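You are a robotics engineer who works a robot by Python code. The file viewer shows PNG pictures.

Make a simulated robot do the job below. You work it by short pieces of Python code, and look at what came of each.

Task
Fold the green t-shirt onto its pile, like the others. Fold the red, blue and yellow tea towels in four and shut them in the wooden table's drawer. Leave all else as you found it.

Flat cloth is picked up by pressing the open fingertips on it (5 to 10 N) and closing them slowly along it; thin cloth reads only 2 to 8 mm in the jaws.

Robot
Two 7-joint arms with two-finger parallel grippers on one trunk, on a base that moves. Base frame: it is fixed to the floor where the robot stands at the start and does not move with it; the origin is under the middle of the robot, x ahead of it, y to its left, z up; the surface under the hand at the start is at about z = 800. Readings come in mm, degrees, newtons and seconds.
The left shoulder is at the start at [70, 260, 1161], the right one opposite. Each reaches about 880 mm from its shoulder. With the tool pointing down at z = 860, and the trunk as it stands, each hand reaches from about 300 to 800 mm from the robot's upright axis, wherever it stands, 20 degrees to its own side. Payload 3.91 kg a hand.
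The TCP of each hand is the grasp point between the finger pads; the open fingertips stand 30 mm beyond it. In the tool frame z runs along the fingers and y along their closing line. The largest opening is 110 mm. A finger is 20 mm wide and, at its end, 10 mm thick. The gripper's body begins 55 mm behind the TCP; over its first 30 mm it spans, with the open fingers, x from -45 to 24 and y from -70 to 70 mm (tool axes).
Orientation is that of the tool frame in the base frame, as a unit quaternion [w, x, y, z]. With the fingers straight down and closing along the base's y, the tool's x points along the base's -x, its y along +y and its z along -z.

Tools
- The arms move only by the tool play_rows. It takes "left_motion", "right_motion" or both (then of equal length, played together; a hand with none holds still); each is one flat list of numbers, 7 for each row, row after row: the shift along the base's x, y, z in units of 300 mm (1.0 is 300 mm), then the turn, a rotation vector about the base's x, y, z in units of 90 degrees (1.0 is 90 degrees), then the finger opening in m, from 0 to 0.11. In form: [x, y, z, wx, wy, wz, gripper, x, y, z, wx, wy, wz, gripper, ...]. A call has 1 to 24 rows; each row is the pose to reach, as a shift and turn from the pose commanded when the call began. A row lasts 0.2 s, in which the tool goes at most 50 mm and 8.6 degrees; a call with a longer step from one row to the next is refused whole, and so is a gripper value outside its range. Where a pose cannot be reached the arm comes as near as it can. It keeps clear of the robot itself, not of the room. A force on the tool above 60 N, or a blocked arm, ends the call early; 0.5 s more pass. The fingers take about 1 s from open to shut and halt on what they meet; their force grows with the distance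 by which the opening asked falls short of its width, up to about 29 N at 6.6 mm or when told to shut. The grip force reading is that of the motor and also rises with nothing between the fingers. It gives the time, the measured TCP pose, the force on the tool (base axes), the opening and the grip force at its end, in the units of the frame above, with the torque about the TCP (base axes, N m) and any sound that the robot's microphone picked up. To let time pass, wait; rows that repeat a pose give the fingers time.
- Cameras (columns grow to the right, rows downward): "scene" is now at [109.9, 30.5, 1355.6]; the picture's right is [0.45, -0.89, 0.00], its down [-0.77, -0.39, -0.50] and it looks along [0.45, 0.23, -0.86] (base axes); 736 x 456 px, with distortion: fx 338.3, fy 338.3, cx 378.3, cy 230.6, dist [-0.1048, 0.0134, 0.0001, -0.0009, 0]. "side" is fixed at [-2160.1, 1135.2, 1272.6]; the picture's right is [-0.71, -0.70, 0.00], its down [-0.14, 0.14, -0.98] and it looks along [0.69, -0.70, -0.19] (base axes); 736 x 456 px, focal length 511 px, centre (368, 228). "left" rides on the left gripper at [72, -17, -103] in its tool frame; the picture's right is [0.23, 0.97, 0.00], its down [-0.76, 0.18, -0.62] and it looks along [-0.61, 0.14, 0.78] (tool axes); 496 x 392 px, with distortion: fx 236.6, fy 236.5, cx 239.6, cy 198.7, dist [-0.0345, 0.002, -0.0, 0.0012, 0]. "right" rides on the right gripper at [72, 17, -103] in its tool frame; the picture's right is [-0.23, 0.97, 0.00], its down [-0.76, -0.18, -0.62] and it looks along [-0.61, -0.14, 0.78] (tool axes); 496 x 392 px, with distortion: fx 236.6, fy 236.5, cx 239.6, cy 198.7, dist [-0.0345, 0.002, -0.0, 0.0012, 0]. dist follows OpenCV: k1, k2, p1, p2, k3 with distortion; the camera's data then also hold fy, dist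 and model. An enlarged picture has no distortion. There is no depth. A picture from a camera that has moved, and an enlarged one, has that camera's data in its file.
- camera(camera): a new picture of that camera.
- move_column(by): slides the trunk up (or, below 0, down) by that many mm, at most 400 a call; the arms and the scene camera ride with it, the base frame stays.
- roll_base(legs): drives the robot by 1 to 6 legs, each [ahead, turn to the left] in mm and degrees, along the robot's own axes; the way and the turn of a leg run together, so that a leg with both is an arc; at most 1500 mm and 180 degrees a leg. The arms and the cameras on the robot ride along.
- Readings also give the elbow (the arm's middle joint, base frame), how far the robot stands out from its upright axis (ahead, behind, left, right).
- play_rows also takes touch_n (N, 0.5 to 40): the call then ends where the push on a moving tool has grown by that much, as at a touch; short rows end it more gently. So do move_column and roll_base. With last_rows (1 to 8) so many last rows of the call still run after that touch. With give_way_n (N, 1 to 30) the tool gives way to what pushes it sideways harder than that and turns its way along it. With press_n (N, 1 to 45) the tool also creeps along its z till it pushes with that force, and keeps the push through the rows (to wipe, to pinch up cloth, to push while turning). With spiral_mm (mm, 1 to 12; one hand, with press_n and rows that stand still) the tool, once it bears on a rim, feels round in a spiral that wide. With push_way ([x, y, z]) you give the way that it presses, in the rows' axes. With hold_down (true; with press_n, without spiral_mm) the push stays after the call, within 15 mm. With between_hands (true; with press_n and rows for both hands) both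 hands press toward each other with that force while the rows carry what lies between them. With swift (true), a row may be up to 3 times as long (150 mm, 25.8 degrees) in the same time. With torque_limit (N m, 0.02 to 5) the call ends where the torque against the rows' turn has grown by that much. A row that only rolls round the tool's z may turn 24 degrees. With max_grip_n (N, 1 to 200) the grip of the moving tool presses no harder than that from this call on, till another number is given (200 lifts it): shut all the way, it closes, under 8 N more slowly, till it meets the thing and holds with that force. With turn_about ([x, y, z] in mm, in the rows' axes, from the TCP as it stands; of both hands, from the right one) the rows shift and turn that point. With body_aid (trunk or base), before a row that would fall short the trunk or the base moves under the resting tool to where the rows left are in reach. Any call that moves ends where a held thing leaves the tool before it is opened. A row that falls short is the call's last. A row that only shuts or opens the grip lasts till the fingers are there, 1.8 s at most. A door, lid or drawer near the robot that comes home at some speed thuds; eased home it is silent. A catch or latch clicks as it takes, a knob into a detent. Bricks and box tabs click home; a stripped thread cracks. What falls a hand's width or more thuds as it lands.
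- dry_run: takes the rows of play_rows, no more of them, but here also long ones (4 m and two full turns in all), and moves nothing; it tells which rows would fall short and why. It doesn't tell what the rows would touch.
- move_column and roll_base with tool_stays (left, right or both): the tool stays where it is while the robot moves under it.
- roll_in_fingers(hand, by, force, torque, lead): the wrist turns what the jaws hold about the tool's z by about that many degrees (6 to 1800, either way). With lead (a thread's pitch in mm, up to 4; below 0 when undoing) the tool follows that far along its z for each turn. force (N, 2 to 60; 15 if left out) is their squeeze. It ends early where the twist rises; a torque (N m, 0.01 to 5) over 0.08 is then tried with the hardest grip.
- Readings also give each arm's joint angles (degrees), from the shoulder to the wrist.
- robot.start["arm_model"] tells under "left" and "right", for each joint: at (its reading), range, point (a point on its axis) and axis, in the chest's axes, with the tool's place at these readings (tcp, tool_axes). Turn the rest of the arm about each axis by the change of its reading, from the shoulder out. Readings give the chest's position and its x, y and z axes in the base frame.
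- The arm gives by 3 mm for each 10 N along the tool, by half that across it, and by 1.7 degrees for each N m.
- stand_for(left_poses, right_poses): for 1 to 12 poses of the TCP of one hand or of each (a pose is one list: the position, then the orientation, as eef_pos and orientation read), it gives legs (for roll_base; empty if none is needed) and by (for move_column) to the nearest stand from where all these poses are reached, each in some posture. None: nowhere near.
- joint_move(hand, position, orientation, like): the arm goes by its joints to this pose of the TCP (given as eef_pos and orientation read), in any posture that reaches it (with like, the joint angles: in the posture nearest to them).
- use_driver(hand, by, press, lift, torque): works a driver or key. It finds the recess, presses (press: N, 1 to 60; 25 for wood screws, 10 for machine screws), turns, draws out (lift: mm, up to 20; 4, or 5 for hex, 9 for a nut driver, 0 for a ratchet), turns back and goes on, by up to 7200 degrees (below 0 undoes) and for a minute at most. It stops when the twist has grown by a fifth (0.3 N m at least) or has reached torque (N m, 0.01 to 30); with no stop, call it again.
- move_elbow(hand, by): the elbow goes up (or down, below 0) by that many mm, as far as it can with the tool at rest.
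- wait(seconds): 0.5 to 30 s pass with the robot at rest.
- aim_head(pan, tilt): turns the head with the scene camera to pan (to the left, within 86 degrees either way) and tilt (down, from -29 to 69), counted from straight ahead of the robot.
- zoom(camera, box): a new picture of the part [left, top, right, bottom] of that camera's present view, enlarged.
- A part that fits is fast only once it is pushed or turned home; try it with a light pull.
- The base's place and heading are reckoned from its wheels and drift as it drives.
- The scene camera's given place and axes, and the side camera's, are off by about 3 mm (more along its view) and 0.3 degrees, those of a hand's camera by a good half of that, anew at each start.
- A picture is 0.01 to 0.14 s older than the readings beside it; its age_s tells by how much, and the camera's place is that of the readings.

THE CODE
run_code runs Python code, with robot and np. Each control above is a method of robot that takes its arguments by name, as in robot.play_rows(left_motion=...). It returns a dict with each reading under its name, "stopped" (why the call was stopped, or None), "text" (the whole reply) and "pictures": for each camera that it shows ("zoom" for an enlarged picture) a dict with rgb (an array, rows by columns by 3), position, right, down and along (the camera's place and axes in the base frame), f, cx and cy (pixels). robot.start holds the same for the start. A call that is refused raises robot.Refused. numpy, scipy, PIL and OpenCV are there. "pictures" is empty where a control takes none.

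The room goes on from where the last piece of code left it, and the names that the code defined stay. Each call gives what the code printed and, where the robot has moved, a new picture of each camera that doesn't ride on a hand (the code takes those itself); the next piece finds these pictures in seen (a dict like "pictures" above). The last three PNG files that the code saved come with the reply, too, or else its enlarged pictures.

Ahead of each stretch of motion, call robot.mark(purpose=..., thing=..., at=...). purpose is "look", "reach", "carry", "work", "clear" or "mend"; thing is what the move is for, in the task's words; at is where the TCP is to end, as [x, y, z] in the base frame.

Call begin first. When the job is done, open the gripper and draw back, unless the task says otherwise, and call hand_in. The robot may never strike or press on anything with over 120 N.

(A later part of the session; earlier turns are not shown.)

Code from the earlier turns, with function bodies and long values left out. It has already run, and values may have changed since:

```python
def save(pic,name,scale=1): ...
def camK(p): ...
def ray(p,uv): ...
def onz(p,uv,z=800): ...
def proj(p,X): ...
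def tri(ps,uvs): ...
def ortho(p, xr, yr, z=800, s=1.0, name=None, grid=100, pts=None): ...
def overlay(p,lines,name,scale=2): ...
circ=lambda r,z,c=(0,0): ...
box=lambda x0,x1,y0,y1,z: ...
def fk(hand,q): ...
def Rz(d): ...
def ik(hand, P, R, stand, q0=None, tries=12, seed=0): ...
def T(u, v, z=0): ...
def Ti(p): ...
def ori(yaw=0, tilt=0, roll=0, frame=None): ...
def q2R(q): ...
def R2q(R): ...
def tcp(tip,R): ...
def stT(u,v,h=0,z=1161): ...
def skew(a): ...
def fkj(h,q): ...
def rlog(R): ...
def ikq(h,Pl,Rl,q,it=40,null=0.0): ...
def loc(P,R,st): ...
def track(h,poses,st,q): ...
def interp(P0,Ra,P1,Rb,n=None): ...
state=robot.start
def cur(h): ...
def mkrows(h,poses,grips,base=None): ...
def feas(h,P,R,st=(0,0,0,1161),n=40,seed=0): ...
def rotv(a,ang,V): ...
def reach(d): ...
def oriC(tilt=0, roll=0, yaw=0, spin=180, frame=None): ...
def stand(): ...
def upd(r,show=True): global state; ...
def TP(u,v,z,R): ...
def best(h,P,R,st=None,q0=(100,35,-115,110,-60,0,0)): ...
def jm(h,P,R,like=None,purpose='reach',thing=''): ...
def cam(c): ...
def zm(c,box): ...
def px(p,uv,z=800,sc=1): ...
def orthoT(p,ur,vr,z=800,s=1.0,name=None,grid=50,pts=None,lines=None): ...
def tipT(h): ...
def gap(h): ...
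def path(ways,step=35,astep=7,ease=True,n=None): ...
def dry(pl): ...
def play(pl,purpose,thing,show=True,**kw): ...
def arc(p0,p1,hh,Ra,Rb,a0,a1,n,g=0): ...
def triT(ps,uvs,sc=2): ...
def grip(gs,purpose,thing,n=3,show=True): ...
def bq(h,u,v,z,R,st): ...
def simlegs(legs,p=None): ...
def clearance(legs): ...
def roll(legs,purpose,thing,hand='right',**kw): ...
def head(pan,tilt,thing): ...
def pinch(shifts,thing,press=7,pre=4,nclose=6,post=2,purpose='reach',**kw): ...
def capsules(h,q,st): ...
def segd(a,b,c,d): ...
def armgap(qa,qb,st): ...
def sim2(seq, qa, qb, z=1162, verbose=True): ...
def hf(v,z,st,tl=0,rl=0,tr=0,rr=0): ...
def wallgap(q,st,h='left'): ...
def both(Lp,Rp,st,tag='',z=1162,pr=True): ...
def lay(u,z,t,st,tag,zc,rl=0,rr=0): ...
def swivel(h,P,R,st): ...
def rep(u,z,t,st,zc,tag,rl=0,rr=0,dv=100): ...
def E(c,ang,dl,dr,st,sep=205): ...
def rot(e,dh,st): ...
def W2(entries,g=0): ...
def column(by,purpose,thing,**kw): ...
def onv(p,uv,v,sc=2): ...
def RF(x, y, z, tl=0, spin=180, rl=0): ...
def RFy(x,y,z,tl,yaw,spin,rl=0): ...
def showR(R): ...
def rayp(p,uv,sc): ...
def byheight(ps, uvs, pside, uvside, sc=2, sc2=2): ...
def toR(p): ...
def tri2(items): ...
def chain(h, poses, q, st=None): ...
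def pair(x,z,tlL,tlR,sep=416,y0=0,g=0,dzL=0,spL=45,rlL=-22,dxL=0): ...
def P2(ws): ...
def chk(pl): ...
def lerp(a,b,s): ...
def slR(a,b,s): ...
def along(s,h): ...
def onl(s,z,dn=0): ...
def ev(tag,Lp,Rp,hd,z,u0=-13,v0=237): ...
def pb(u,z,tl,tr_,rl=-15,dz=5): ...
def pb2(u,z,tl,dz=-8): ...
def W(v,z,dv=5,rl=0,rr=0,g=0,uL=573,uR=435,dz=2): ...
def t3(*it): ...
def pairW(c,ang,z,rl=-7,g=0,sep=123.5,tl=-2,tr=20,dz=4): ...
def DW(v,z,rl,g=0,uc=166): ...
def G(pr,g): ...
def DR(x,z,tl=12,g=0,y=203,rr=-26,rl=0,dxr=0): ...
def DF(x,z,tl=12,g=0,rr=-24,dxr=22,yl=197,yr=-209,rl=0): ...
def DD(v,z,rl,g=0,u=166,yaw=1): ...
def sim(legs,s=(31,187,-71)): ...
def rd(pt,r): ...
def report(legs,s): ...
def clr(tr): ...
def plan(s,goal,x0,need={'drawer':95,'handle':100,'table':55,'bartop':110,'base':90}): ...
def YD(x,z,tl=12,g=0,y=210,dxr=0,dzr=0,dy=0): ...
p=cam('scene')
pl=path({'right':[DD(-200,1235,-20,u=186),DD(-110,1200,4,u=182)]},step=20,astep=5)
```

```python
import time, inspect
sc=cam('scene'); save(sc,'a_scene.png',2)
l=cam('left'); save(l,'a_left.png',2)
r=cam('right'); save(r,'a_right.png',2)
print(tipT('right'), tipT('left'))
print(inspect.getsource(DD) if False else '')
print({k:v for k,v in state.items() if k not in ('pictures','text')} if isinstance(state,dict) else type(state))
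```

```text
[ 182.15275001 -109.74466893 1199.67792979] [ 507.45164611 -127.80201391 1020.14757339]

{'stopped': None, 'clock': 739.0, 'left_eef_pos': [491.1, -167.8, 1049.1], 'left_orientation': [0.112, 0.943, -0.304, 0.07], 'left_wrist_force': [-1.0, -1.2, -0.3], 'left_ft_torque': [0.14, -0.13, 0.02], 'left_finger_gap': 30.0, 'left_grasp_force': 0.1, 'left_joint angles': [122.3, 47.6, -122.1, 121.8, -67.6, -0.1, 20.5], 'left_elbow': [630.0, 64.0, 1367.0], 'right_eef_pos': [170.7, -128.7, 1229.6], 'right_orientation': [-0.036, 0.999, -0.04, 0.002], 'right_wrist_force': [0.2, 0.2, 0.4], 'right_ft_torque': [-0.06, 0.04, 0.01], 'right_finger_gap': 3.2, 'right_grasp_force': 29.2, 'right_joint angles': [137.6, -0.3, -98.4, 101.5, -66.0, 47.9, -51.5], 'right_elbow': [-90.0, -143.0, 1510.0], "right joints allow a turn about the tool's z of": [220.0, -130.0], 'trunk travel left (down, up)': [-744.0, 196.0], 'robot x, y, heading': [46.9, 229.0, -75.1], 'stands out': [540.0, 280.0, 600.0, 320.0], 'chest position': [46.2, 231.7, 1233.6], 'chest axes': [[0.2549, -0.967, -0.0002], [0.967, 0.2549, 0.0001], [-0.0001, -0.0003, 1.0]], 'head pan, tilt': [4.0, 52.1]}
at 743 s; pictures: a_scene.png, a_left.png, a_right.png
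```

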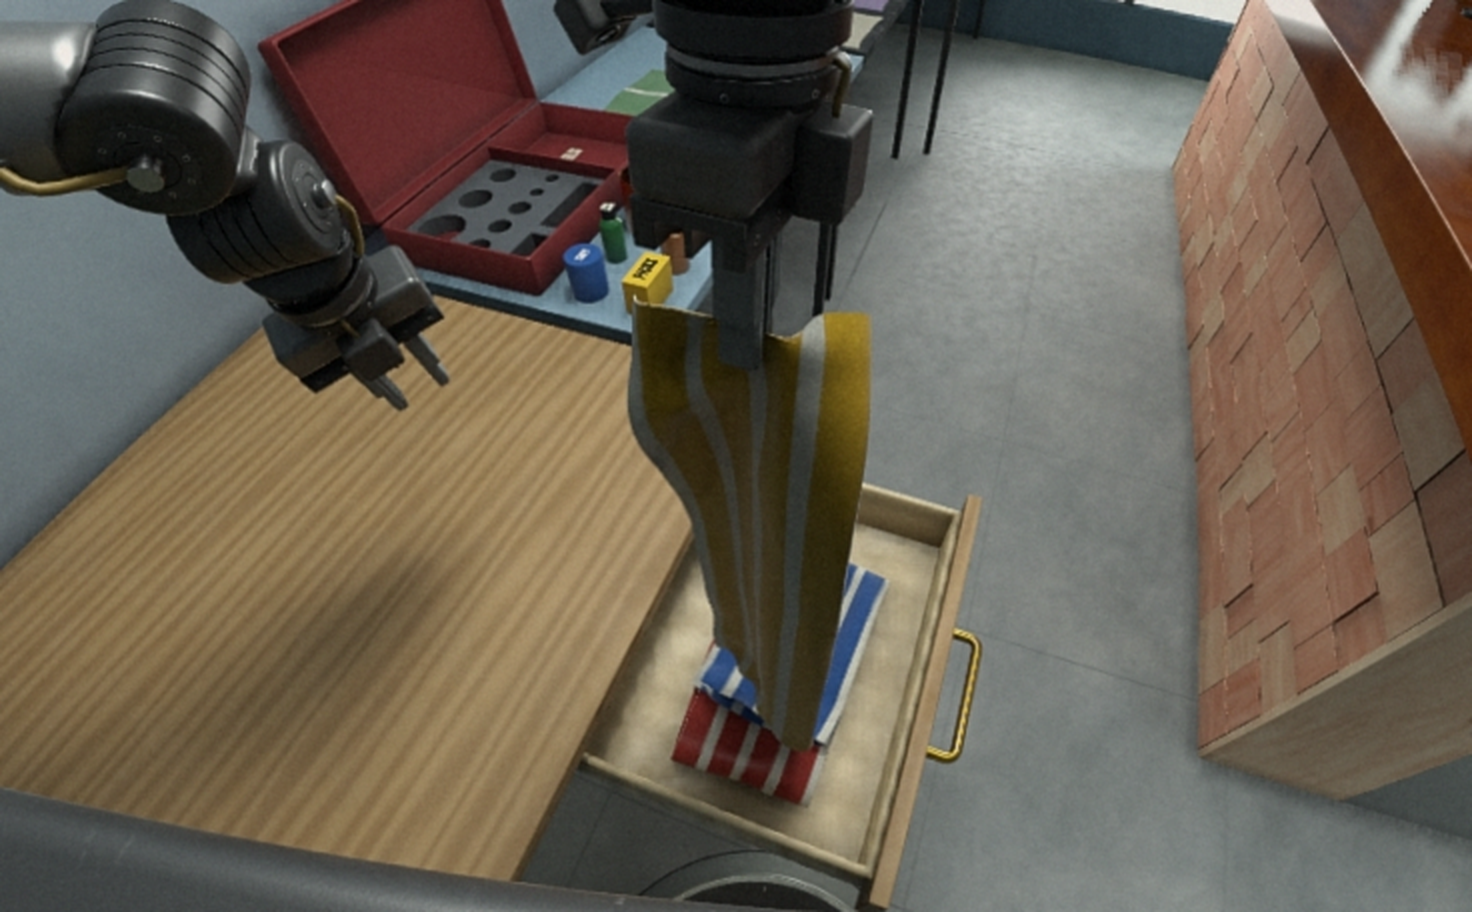

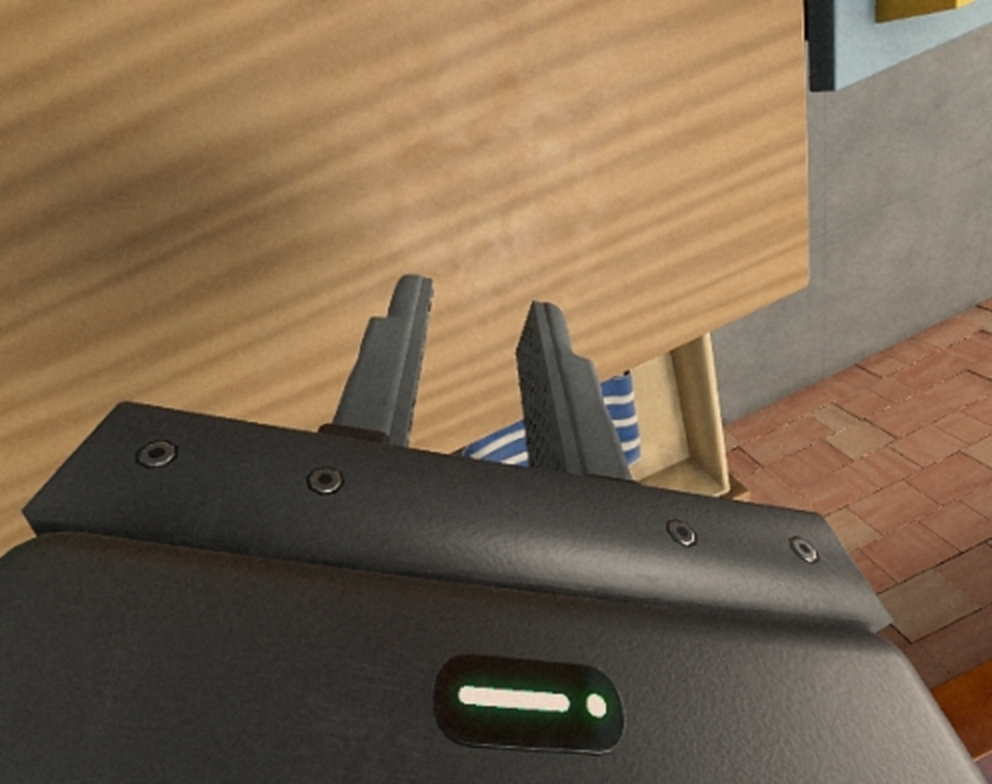

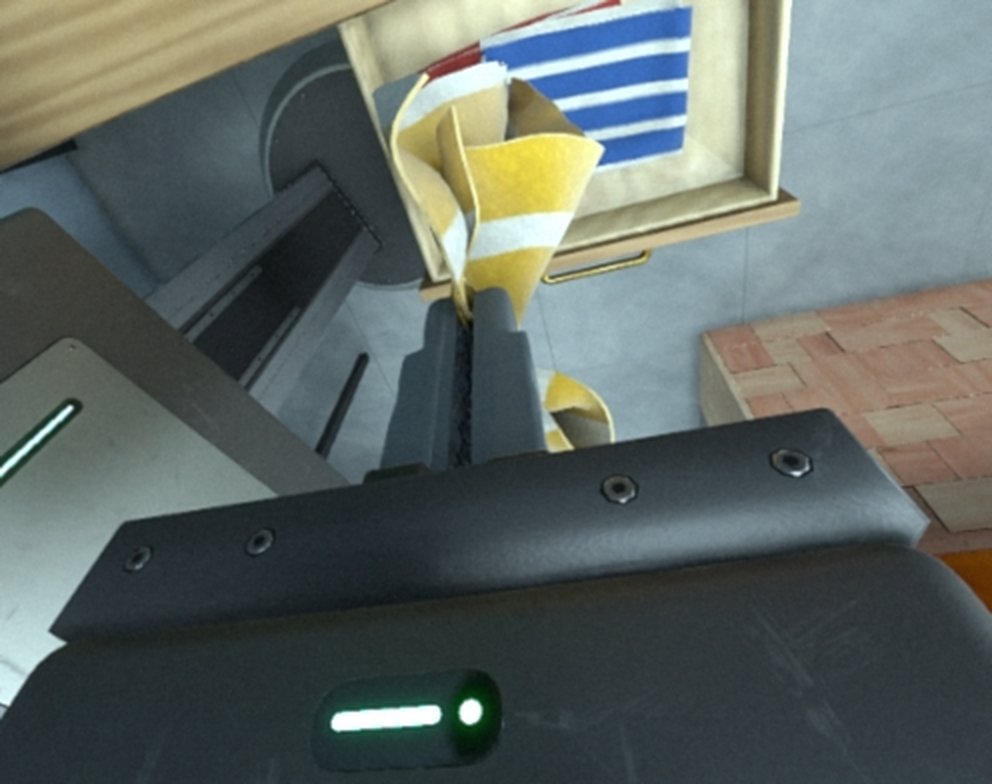

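```python
z1=zm('scene',[320,260,460,400]); save(z1,'a_z1.png',1)
sd=cam('side'); save(sd,'a_side.png',2)
for zz in (750,770,790):
    print(zz, px(sc,[(715,645),(745,675),(765,730),(790,748),(812,748)],zz,2))
```

```text
750 [[ 230.6 -123.1  750. ]
 [ 187.4 -106.1  750. ]
 [ 145.3  -62.5  750. ]
 [ 115.7  -56.3  750. ]
 [  95.9  -65.   750. ]]
770 [[ 226.  -116.   770. ]
 [ 184.   -99.5  770. ]
 [ 143.2  -57.2  770. ]
 [ 114.4  -51.2  770. ]
 [  95.2  -59.7  770. ]]
790 [[ 221.4 -108.9  790. ]
 [ 180.7  -92.9  790. ]
 [ 141.1  -51.9  790. ]
 [ 113.2  -46.1  790. ]
 [  94.5  -54.3  790. ]]
at 743 s; pictures: a_z1.png, a_side.png
```

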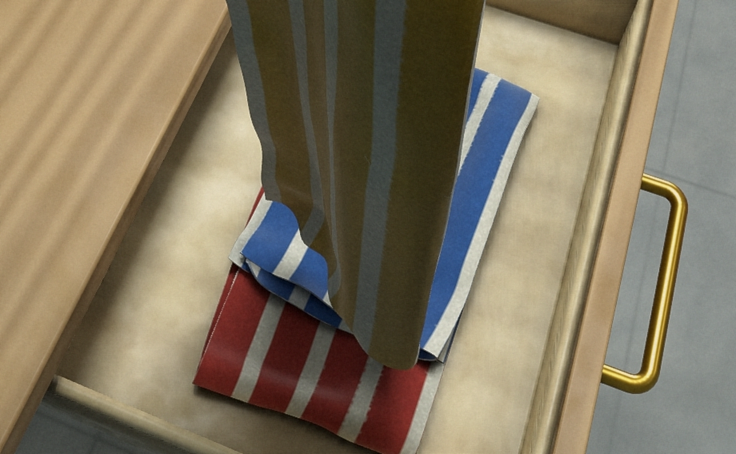

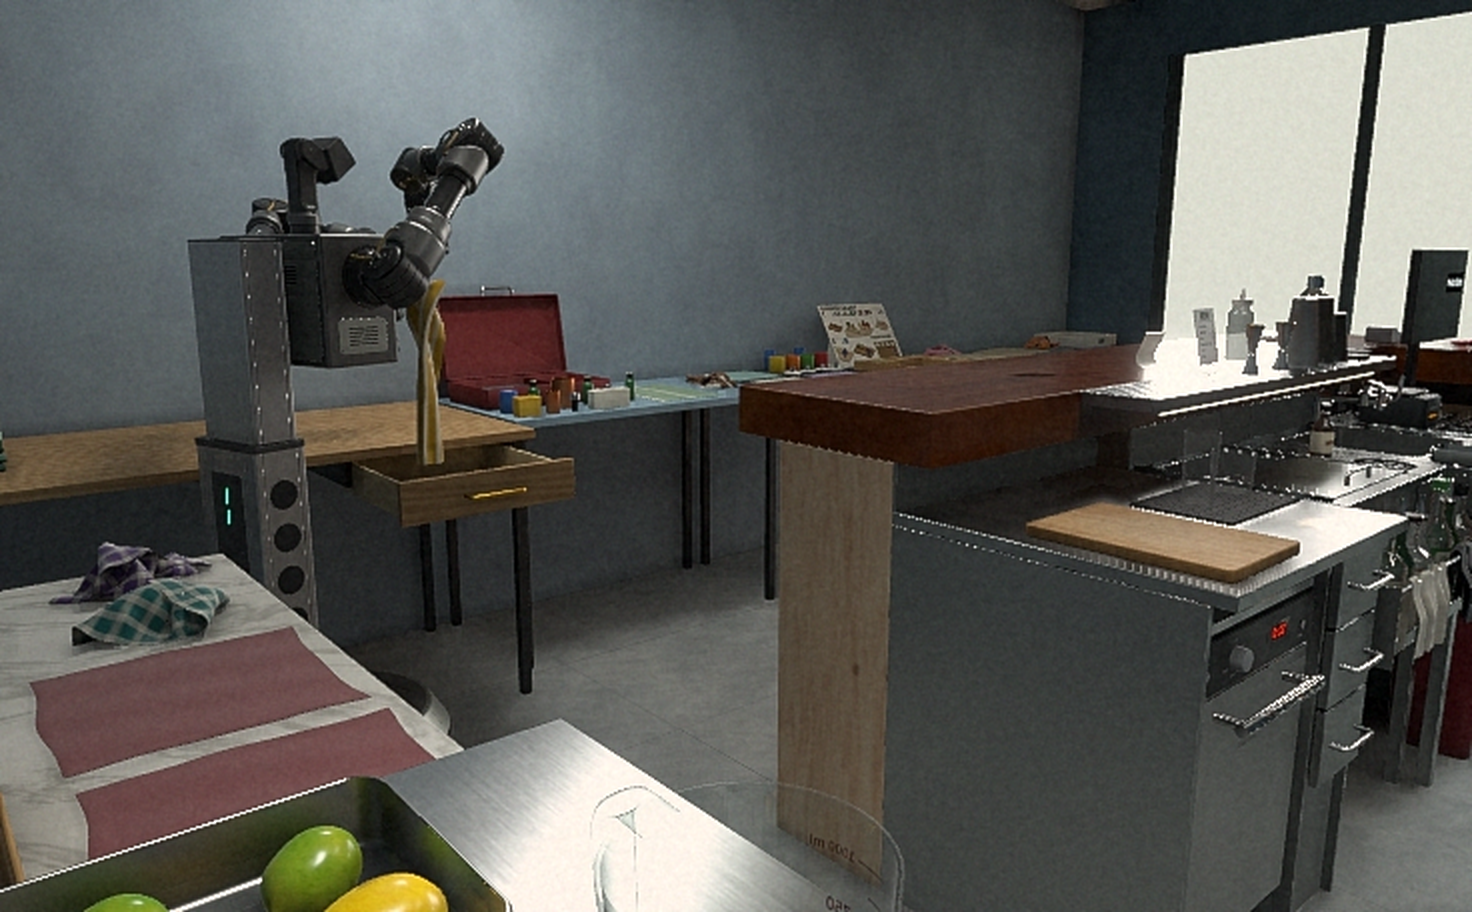

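```python
z2=zm('side',[150,130,310,250]); save(z2,'a_z2.png',1)
z3=zm('right',[170,10,330,170]); save(z3,'a_z3.png',1)
print(z2['rgb'].shape)
```

```text
(456, 736, 3)
at 743 s; pictures: a_z2.png, a_z3.png
```

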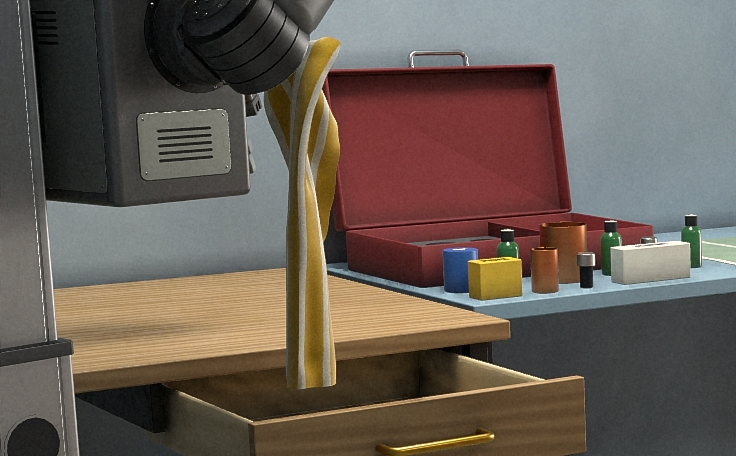

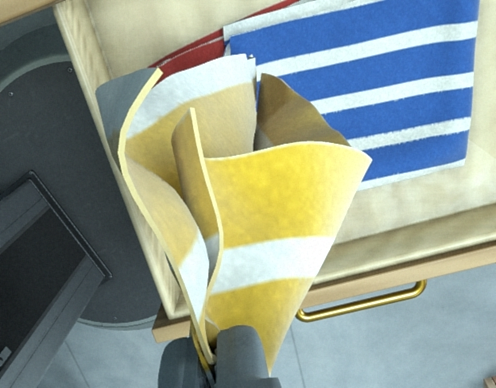

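```python
pl=path({'right':[DD(-112,1162,0,u=186,yaw=22)]},step=12,astep=4)
print(chk(pl))
play(pl,'carry','yellow tea towel')
sc=cam('scene'); save(sc,'a_scene.png',2)
z1=zm('scene',[320,260,460,400]); save(z1,'a_z1.png',1)
z2=zm('side',[150,130,310,250]); save(z2,'a_z2.png',1)
```

```text
dry(8 rows): every row is in reach
True
t=745.0 stopped: None | base uv [ 25. 232.] hd -69.6 chest z 1232.9
   left tip uvz [ 507.6 -127.7 1020. ] F [-0.9, -0.9, -0.2] gap 30.0 grip 0.1 q [ 122   48 -122  122  -68    0   20]
   right tip uvz [ 186.  -112.1 1162.7] F [0.1, 0.3, 0.0] gap 3.2 grip 28.8 q [ 138   -3 -102  106  -61   41  -67]
   ["right joints allow a turn about the tool's z of: [240.0, -110.0]"]
at 745 s; pictures: scene, side, a_scene.png, a_z1.png, a_z2.png
```

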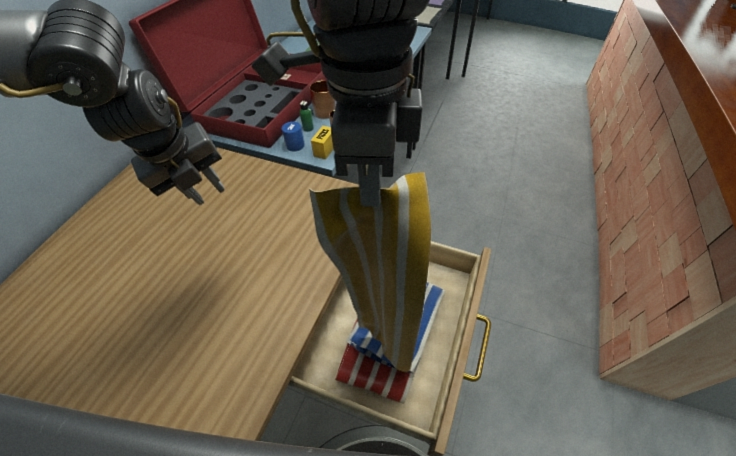

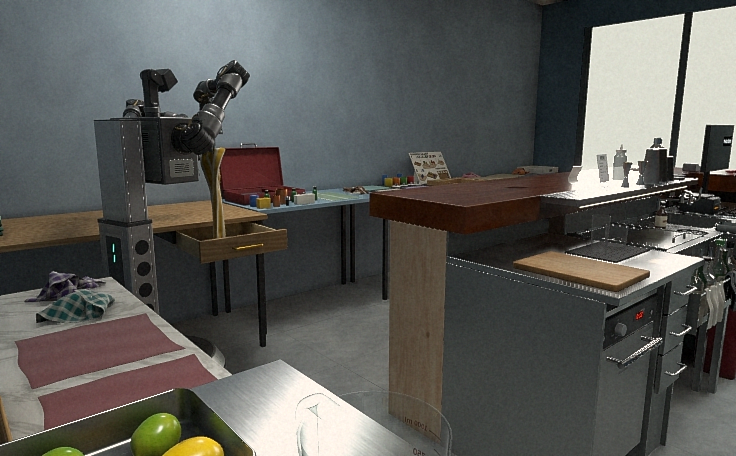

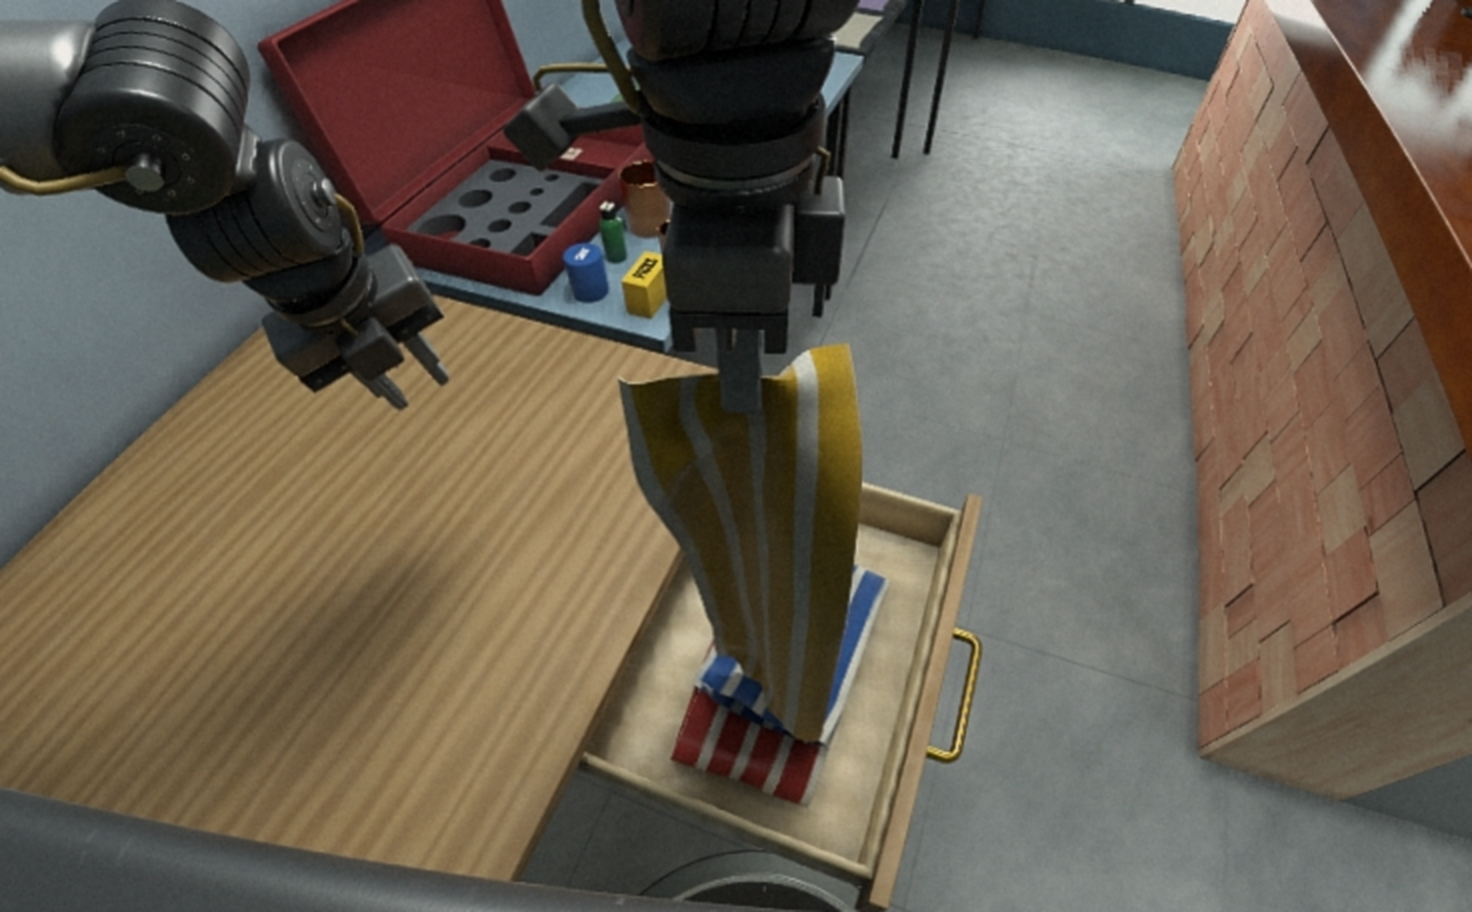

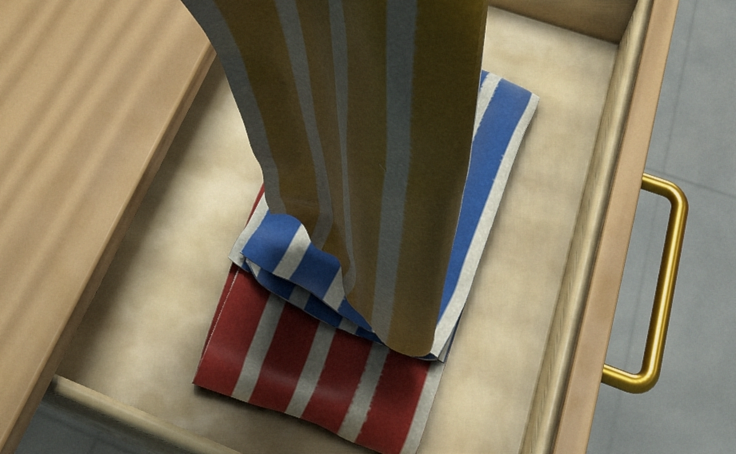

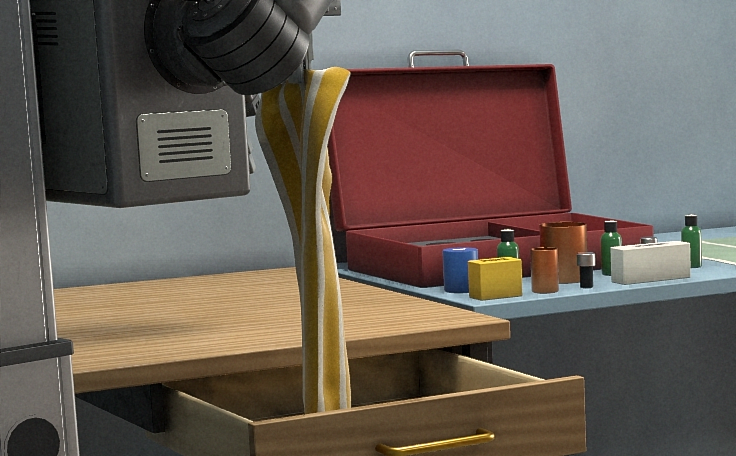

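```python
print(px(z1,[(268,210),(300,222),(340,262),(345,297),(390,348),(430,355)],730,1))
time.sleep(1.5)
z1b=zm('scene',[320,260,460,400]); save(z1b,'a_z1.png',1)
z2b=zm('side',[150,130,310,250]); save(z2b,'a_z2.png',1)
```

```text
[[ 227.5 -122.2  730. ]
 [ 203.6 -123.5  730. ]
 [ 167.2 -109.4  730. ]
 [ 154.9  -89.6  730. ]
 [ 115.6  -71.9  730. ]
 [  90.7  -78.4  730. ]]
at 745 s; pictures: a_z1.png, a_z2.png
```

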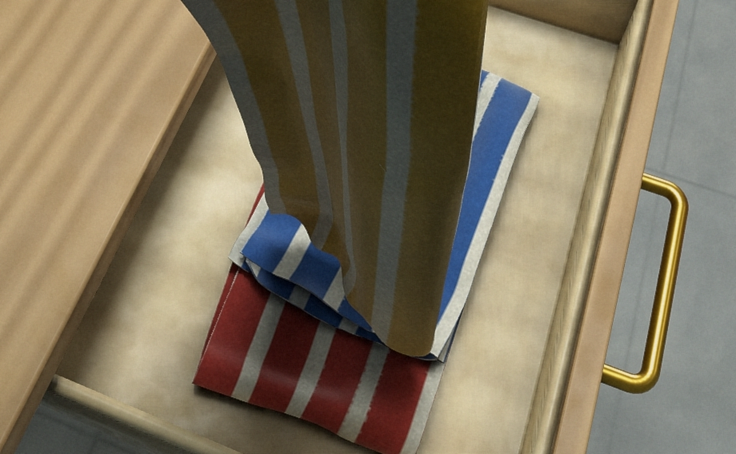

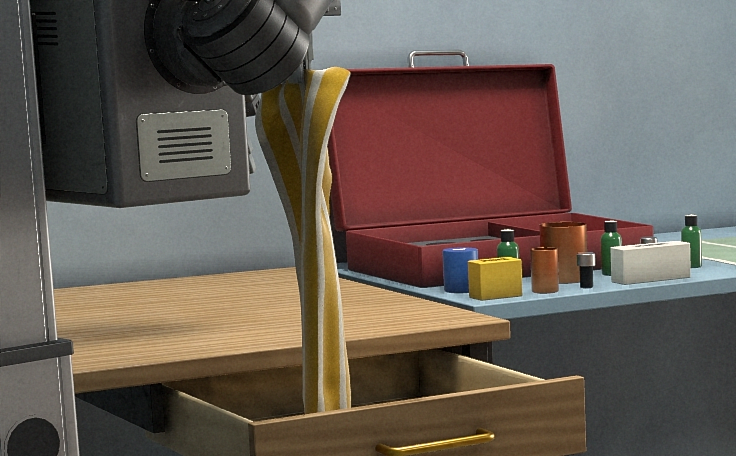

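```python
def rayT(p,uv):
    a=px(p,[uv],700,1)[0]; b=px(p,[uv],800,1)[0]
    return a,b
def zat(p,uv,u):
    a,b=rayT(p,uv); t=(u-a[0])/(b[0]-a[0]); return a+t*(b-a)
for uv in [(288,388),(335,386),(325,38),(325,68)]:
    print(uv, zat(z2b,uv,100).round(0))
print('table corner', zat(z2b,(509,320),308).round(0), 'drawer front top', zat(z2b,(252,422),0).round(0), zat(z2b,(583,377),15).round(0))
r=cam('right'); save(r,'a_right.png',2)
```

```text
(288, 388) [100. -48. 773.]
(335, 386) [ 100. -111.  768.]
(325, 38) [ 100. -125. 1213.]
(325, 68) [ 100. -122. 1176.]
table corner [ 308. -482.  787.] drawer front top [  0.  41. 759.] [  15. -432.  751.]
at 745 s; pictures: a_right.png
```

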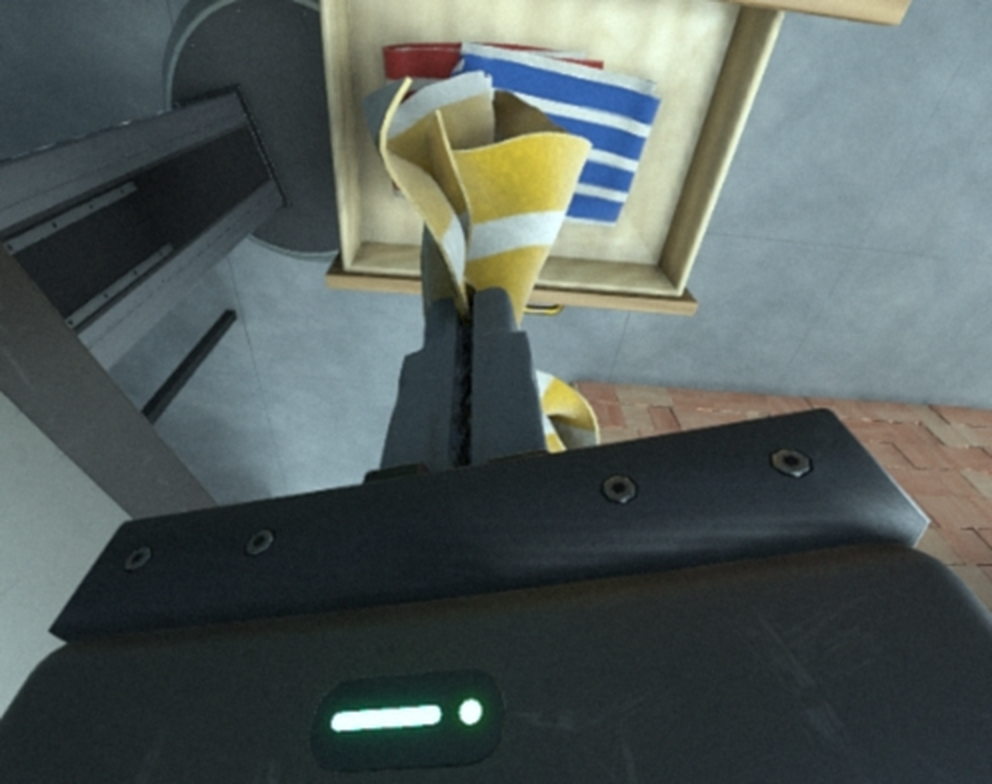

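```python
pl=path({'right':[DD(-116,1146,0,u=188,yaw=30),DD(-140,1124,0,u=186,yaw=28),DD(-185,1092,0,u=182,yaw=20),DD(-245,1038,0,u=176,yaw=10)]},step=14,astep=4)
print(chk(pl))
play(pl,'work','yellow tea towel')
sc=cam('scene'); save(sc,'a_scene.png',2)
z1=zm('scene',[320,260,460,400]); save(z1,'a_z1.png',1)
r=cam('right'); save(r,'a_right.png',2)
```

```text
dry(17 rows): every row is in reach
True
t=749.2 stopped: None | base uv [ 25. 232.] hd -69.6 chest z 1232.9
   left tip uvz [ 507.7 -127.7 1020. ] F [-0.8, -1.1, -0.1] gap 30.0 grip 0.0 q [ 122   48 -122  122  -68    0   20]
   right tip uvz [ 176.4 -244.7 1037. ] F [0.2, 0.3, -0.2] gap 3.2 grip 28.7 q [ 122    0 -119   96  -58   29  -74]
   ["right joints allow a turn about the tool's z of: [250.0, -110.0]"]
at 750 s; pictures: scene, side, a_scene.png, a_z1.png, a_right.png
```

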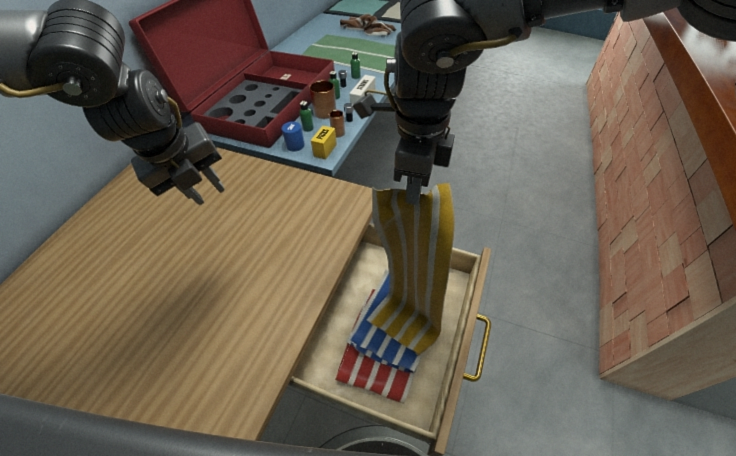

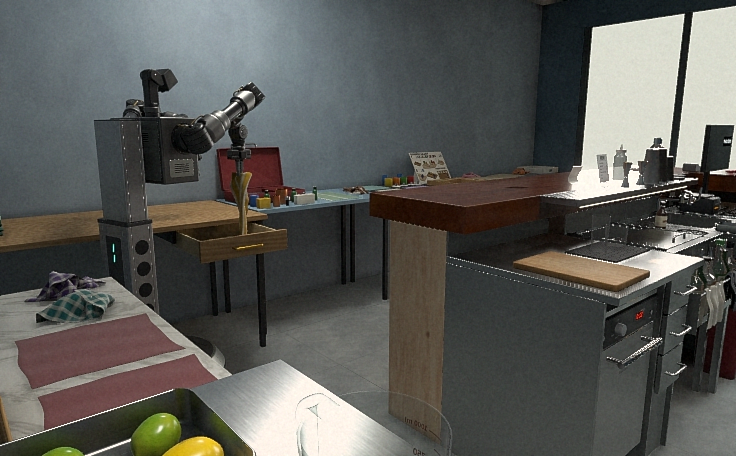

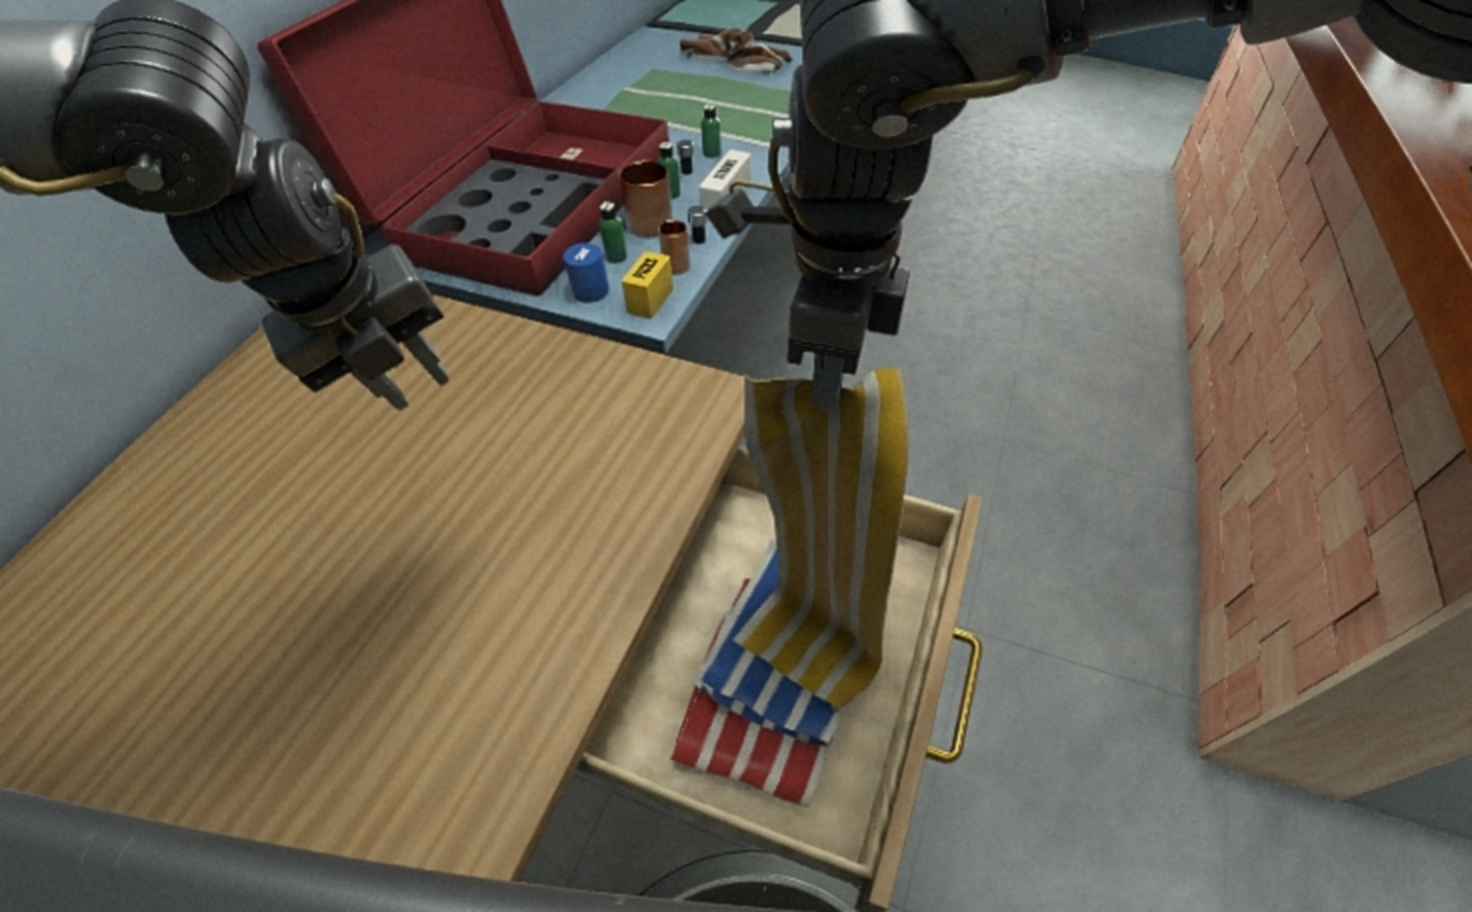

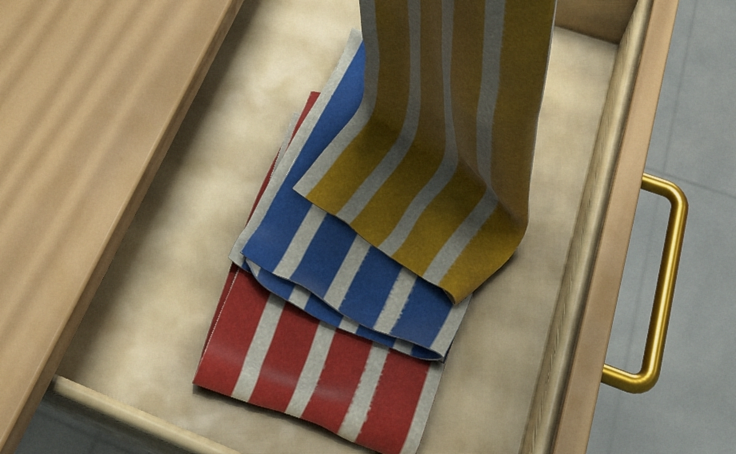

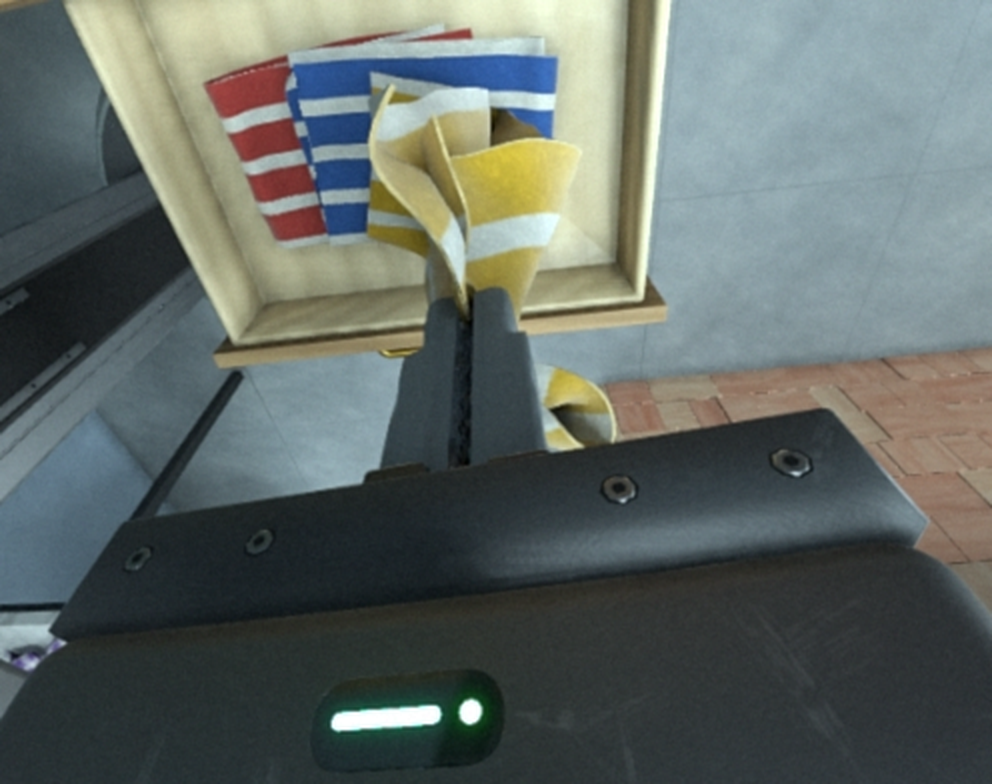

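```python
print(px(z1,[(293,188),(455,303),(365,115),(526,232)],712,1).round(0))
o=orthoT(z1,(-20,320),(-400,40),z=710,s=2.0,name='a_o.png')
o=orthoT(r,(-20,320),(-400,40),z=710,s=2.0,name='a_o2.png')
z2=zm('side',[150,130,310,250]); save(z2,'a_z2.png',1)
```

```text
[[ 222. -150.  712.]
 [  88. -122.  712.]
 [ 198. -225.  712.]
 [  59. -188.  712.]]
at 750 s; pictures: a_o.png, a_o2.png, a_z2.png
```

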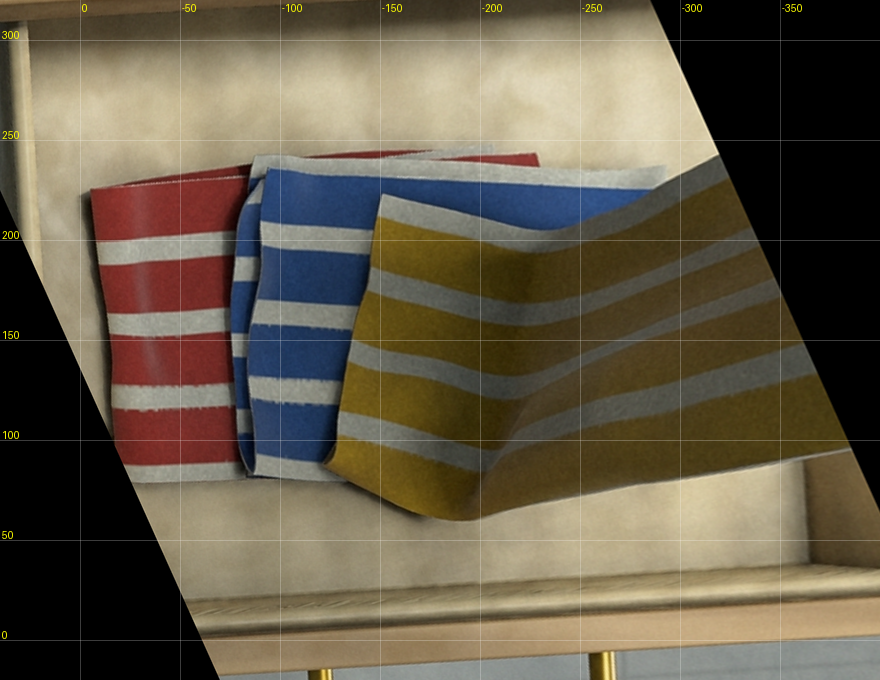

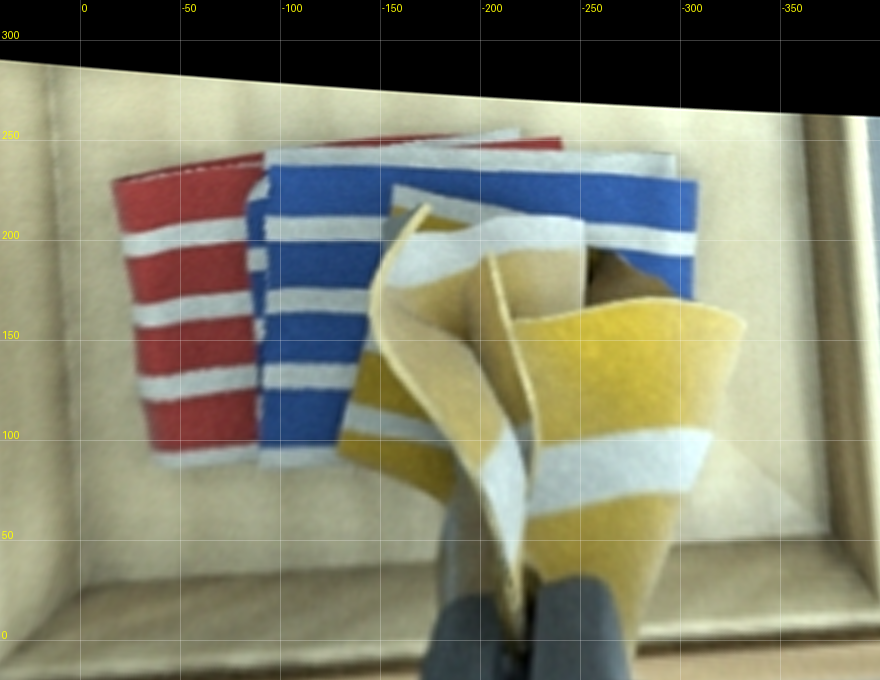

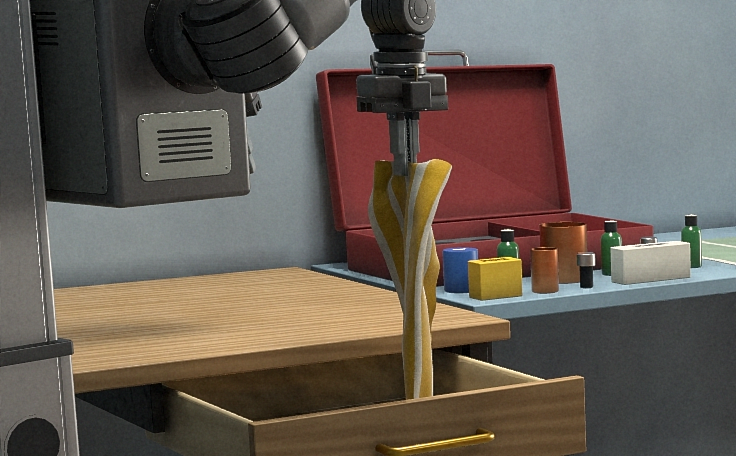

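```python
pl=path({'right':[DD(-200,1085,0,u=182,yaw=18),DD(-150,1135,0,u=186,yaw=28),DD(-118,1166,0,u=190,yaw=38),DD(-84,1166,0,u=192,yaw=44)]},step=18,astep=5)
print(chk(pl))
play(pl,'mend','yellow tea towel')
time.sleep(2)
z1=zm('scene',[310,260,450,400]); save(z1,'a_z1.png',1)
r=cam('right'); save(r,'a_right.png',2)
z2=zm('side',[150,130,310,250]); save(z2,'a_z2.png',1)
```

```text
dry(14 rows): every row is in reach
True
t=753.0 stopped: None | base uv [ 25. 232.] hd -69.6 chest z 1233.5
   left tip uvz [ 507.8 -127.6 1019.8] F [-0.6, -1.3, -0.1] gap 30.0 grip 0.0 q [ 122   48 -122  122  -68    0   20]
   right tip uvz [ 192.   -84.1 1166.6] F [0.2, 0.1, 0.3] gap 3.2 grip 29.1 q [ 140   -4 -101  108  -57   42  -84]
   ["right joints allow a turn about the tool's z of: [260.0, -90.0]"]
at 756 s; pictures: scene, side, a_z1.png, a_right.png, a_z2.png
```

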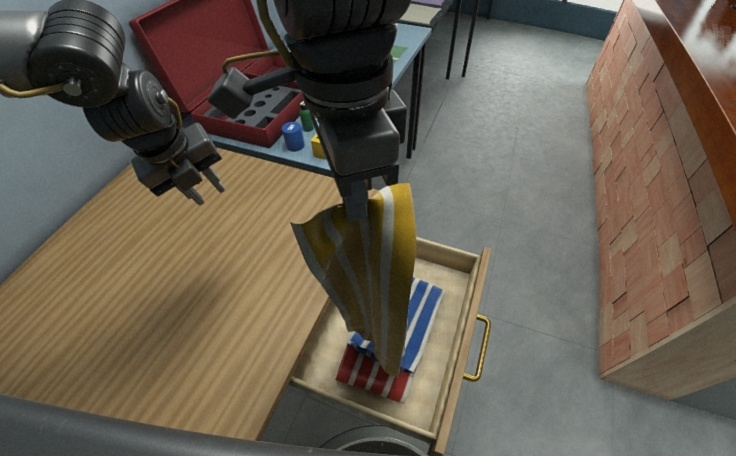

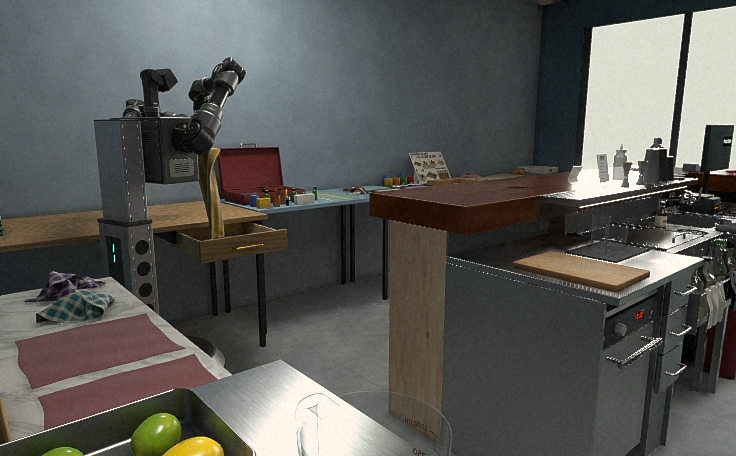

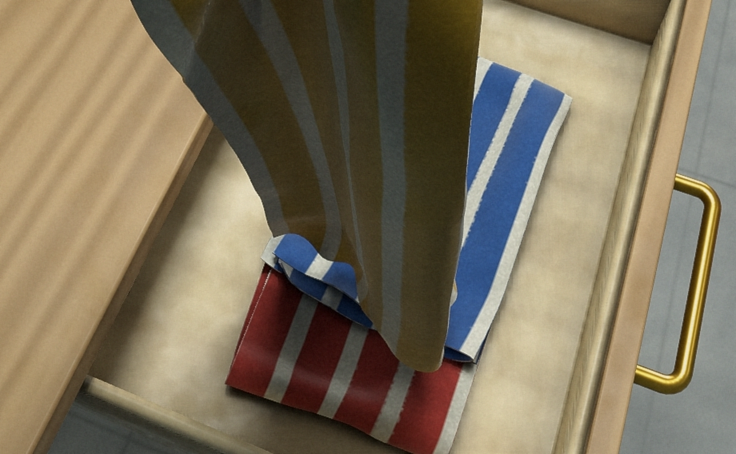

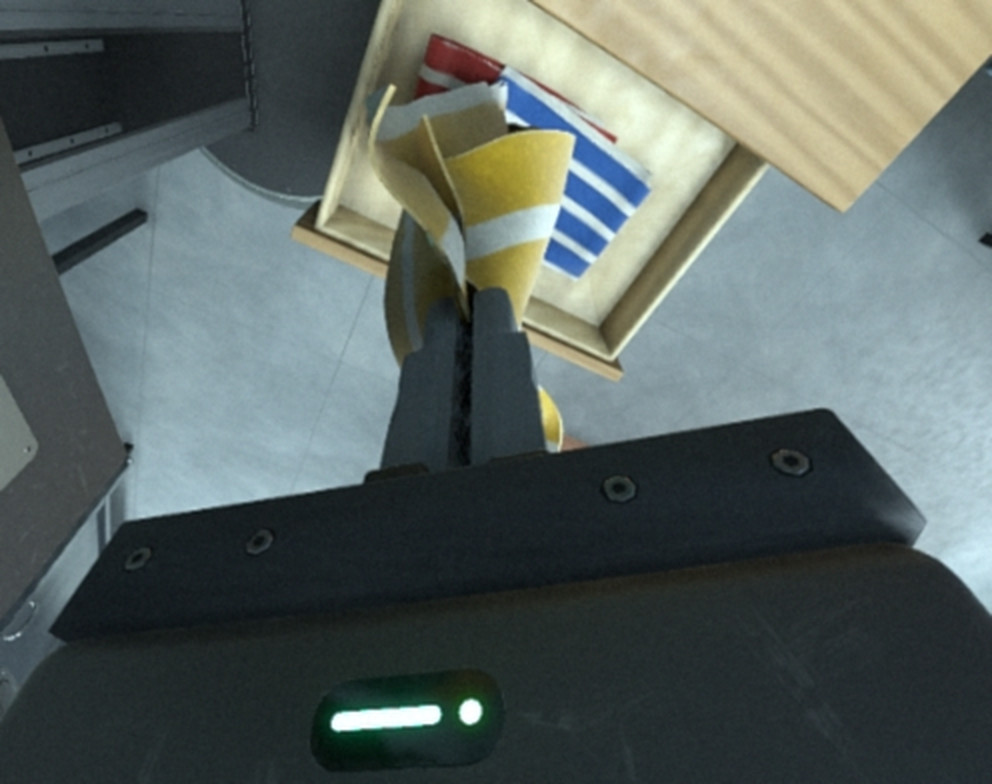

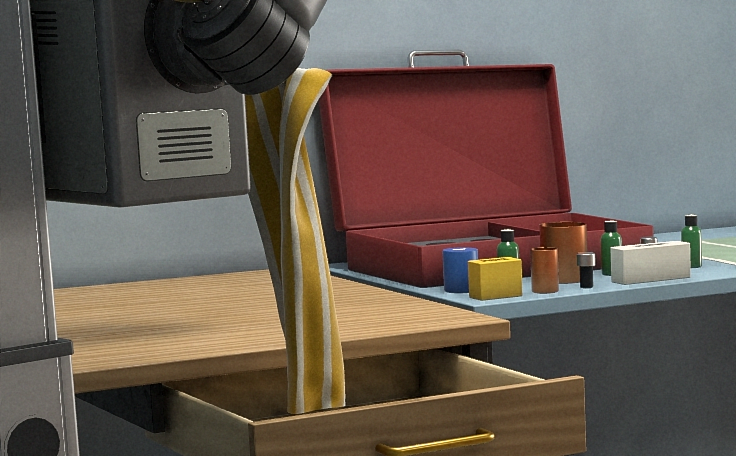

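```python
print(px(z1,[(275,235),(330,260),(362,300),(400,360),(435,372)],735,1).round(0))
for uv in [(288,414),(345,405)]: print(zat(z2,uv,105).round(0))
for uv in [(250,100),(262,220),(285,340)]: print(zat(z2,uv,240).round(0))
z1c=zm('scene',[335,315,395,375]); save(z1c,'a_z1.png',1)
z3=zm('right',[160,0,340,140]); save(z3,'a_z3.png',1)
```

```text
[[235. -98. 735.]
 [193. -98. 735.]
 [163. -83. 735.]
 [126. -58. 735.]
 [103. -61. 735.]]
[105. -48. 738.]
[ 105. -126.  740.]
[ 240.  -78. 1132.]
[240. -85. 974.]
[ 240. -106.  810.]
at 756 s; pictures: a_z1.png, a_z3.png
```

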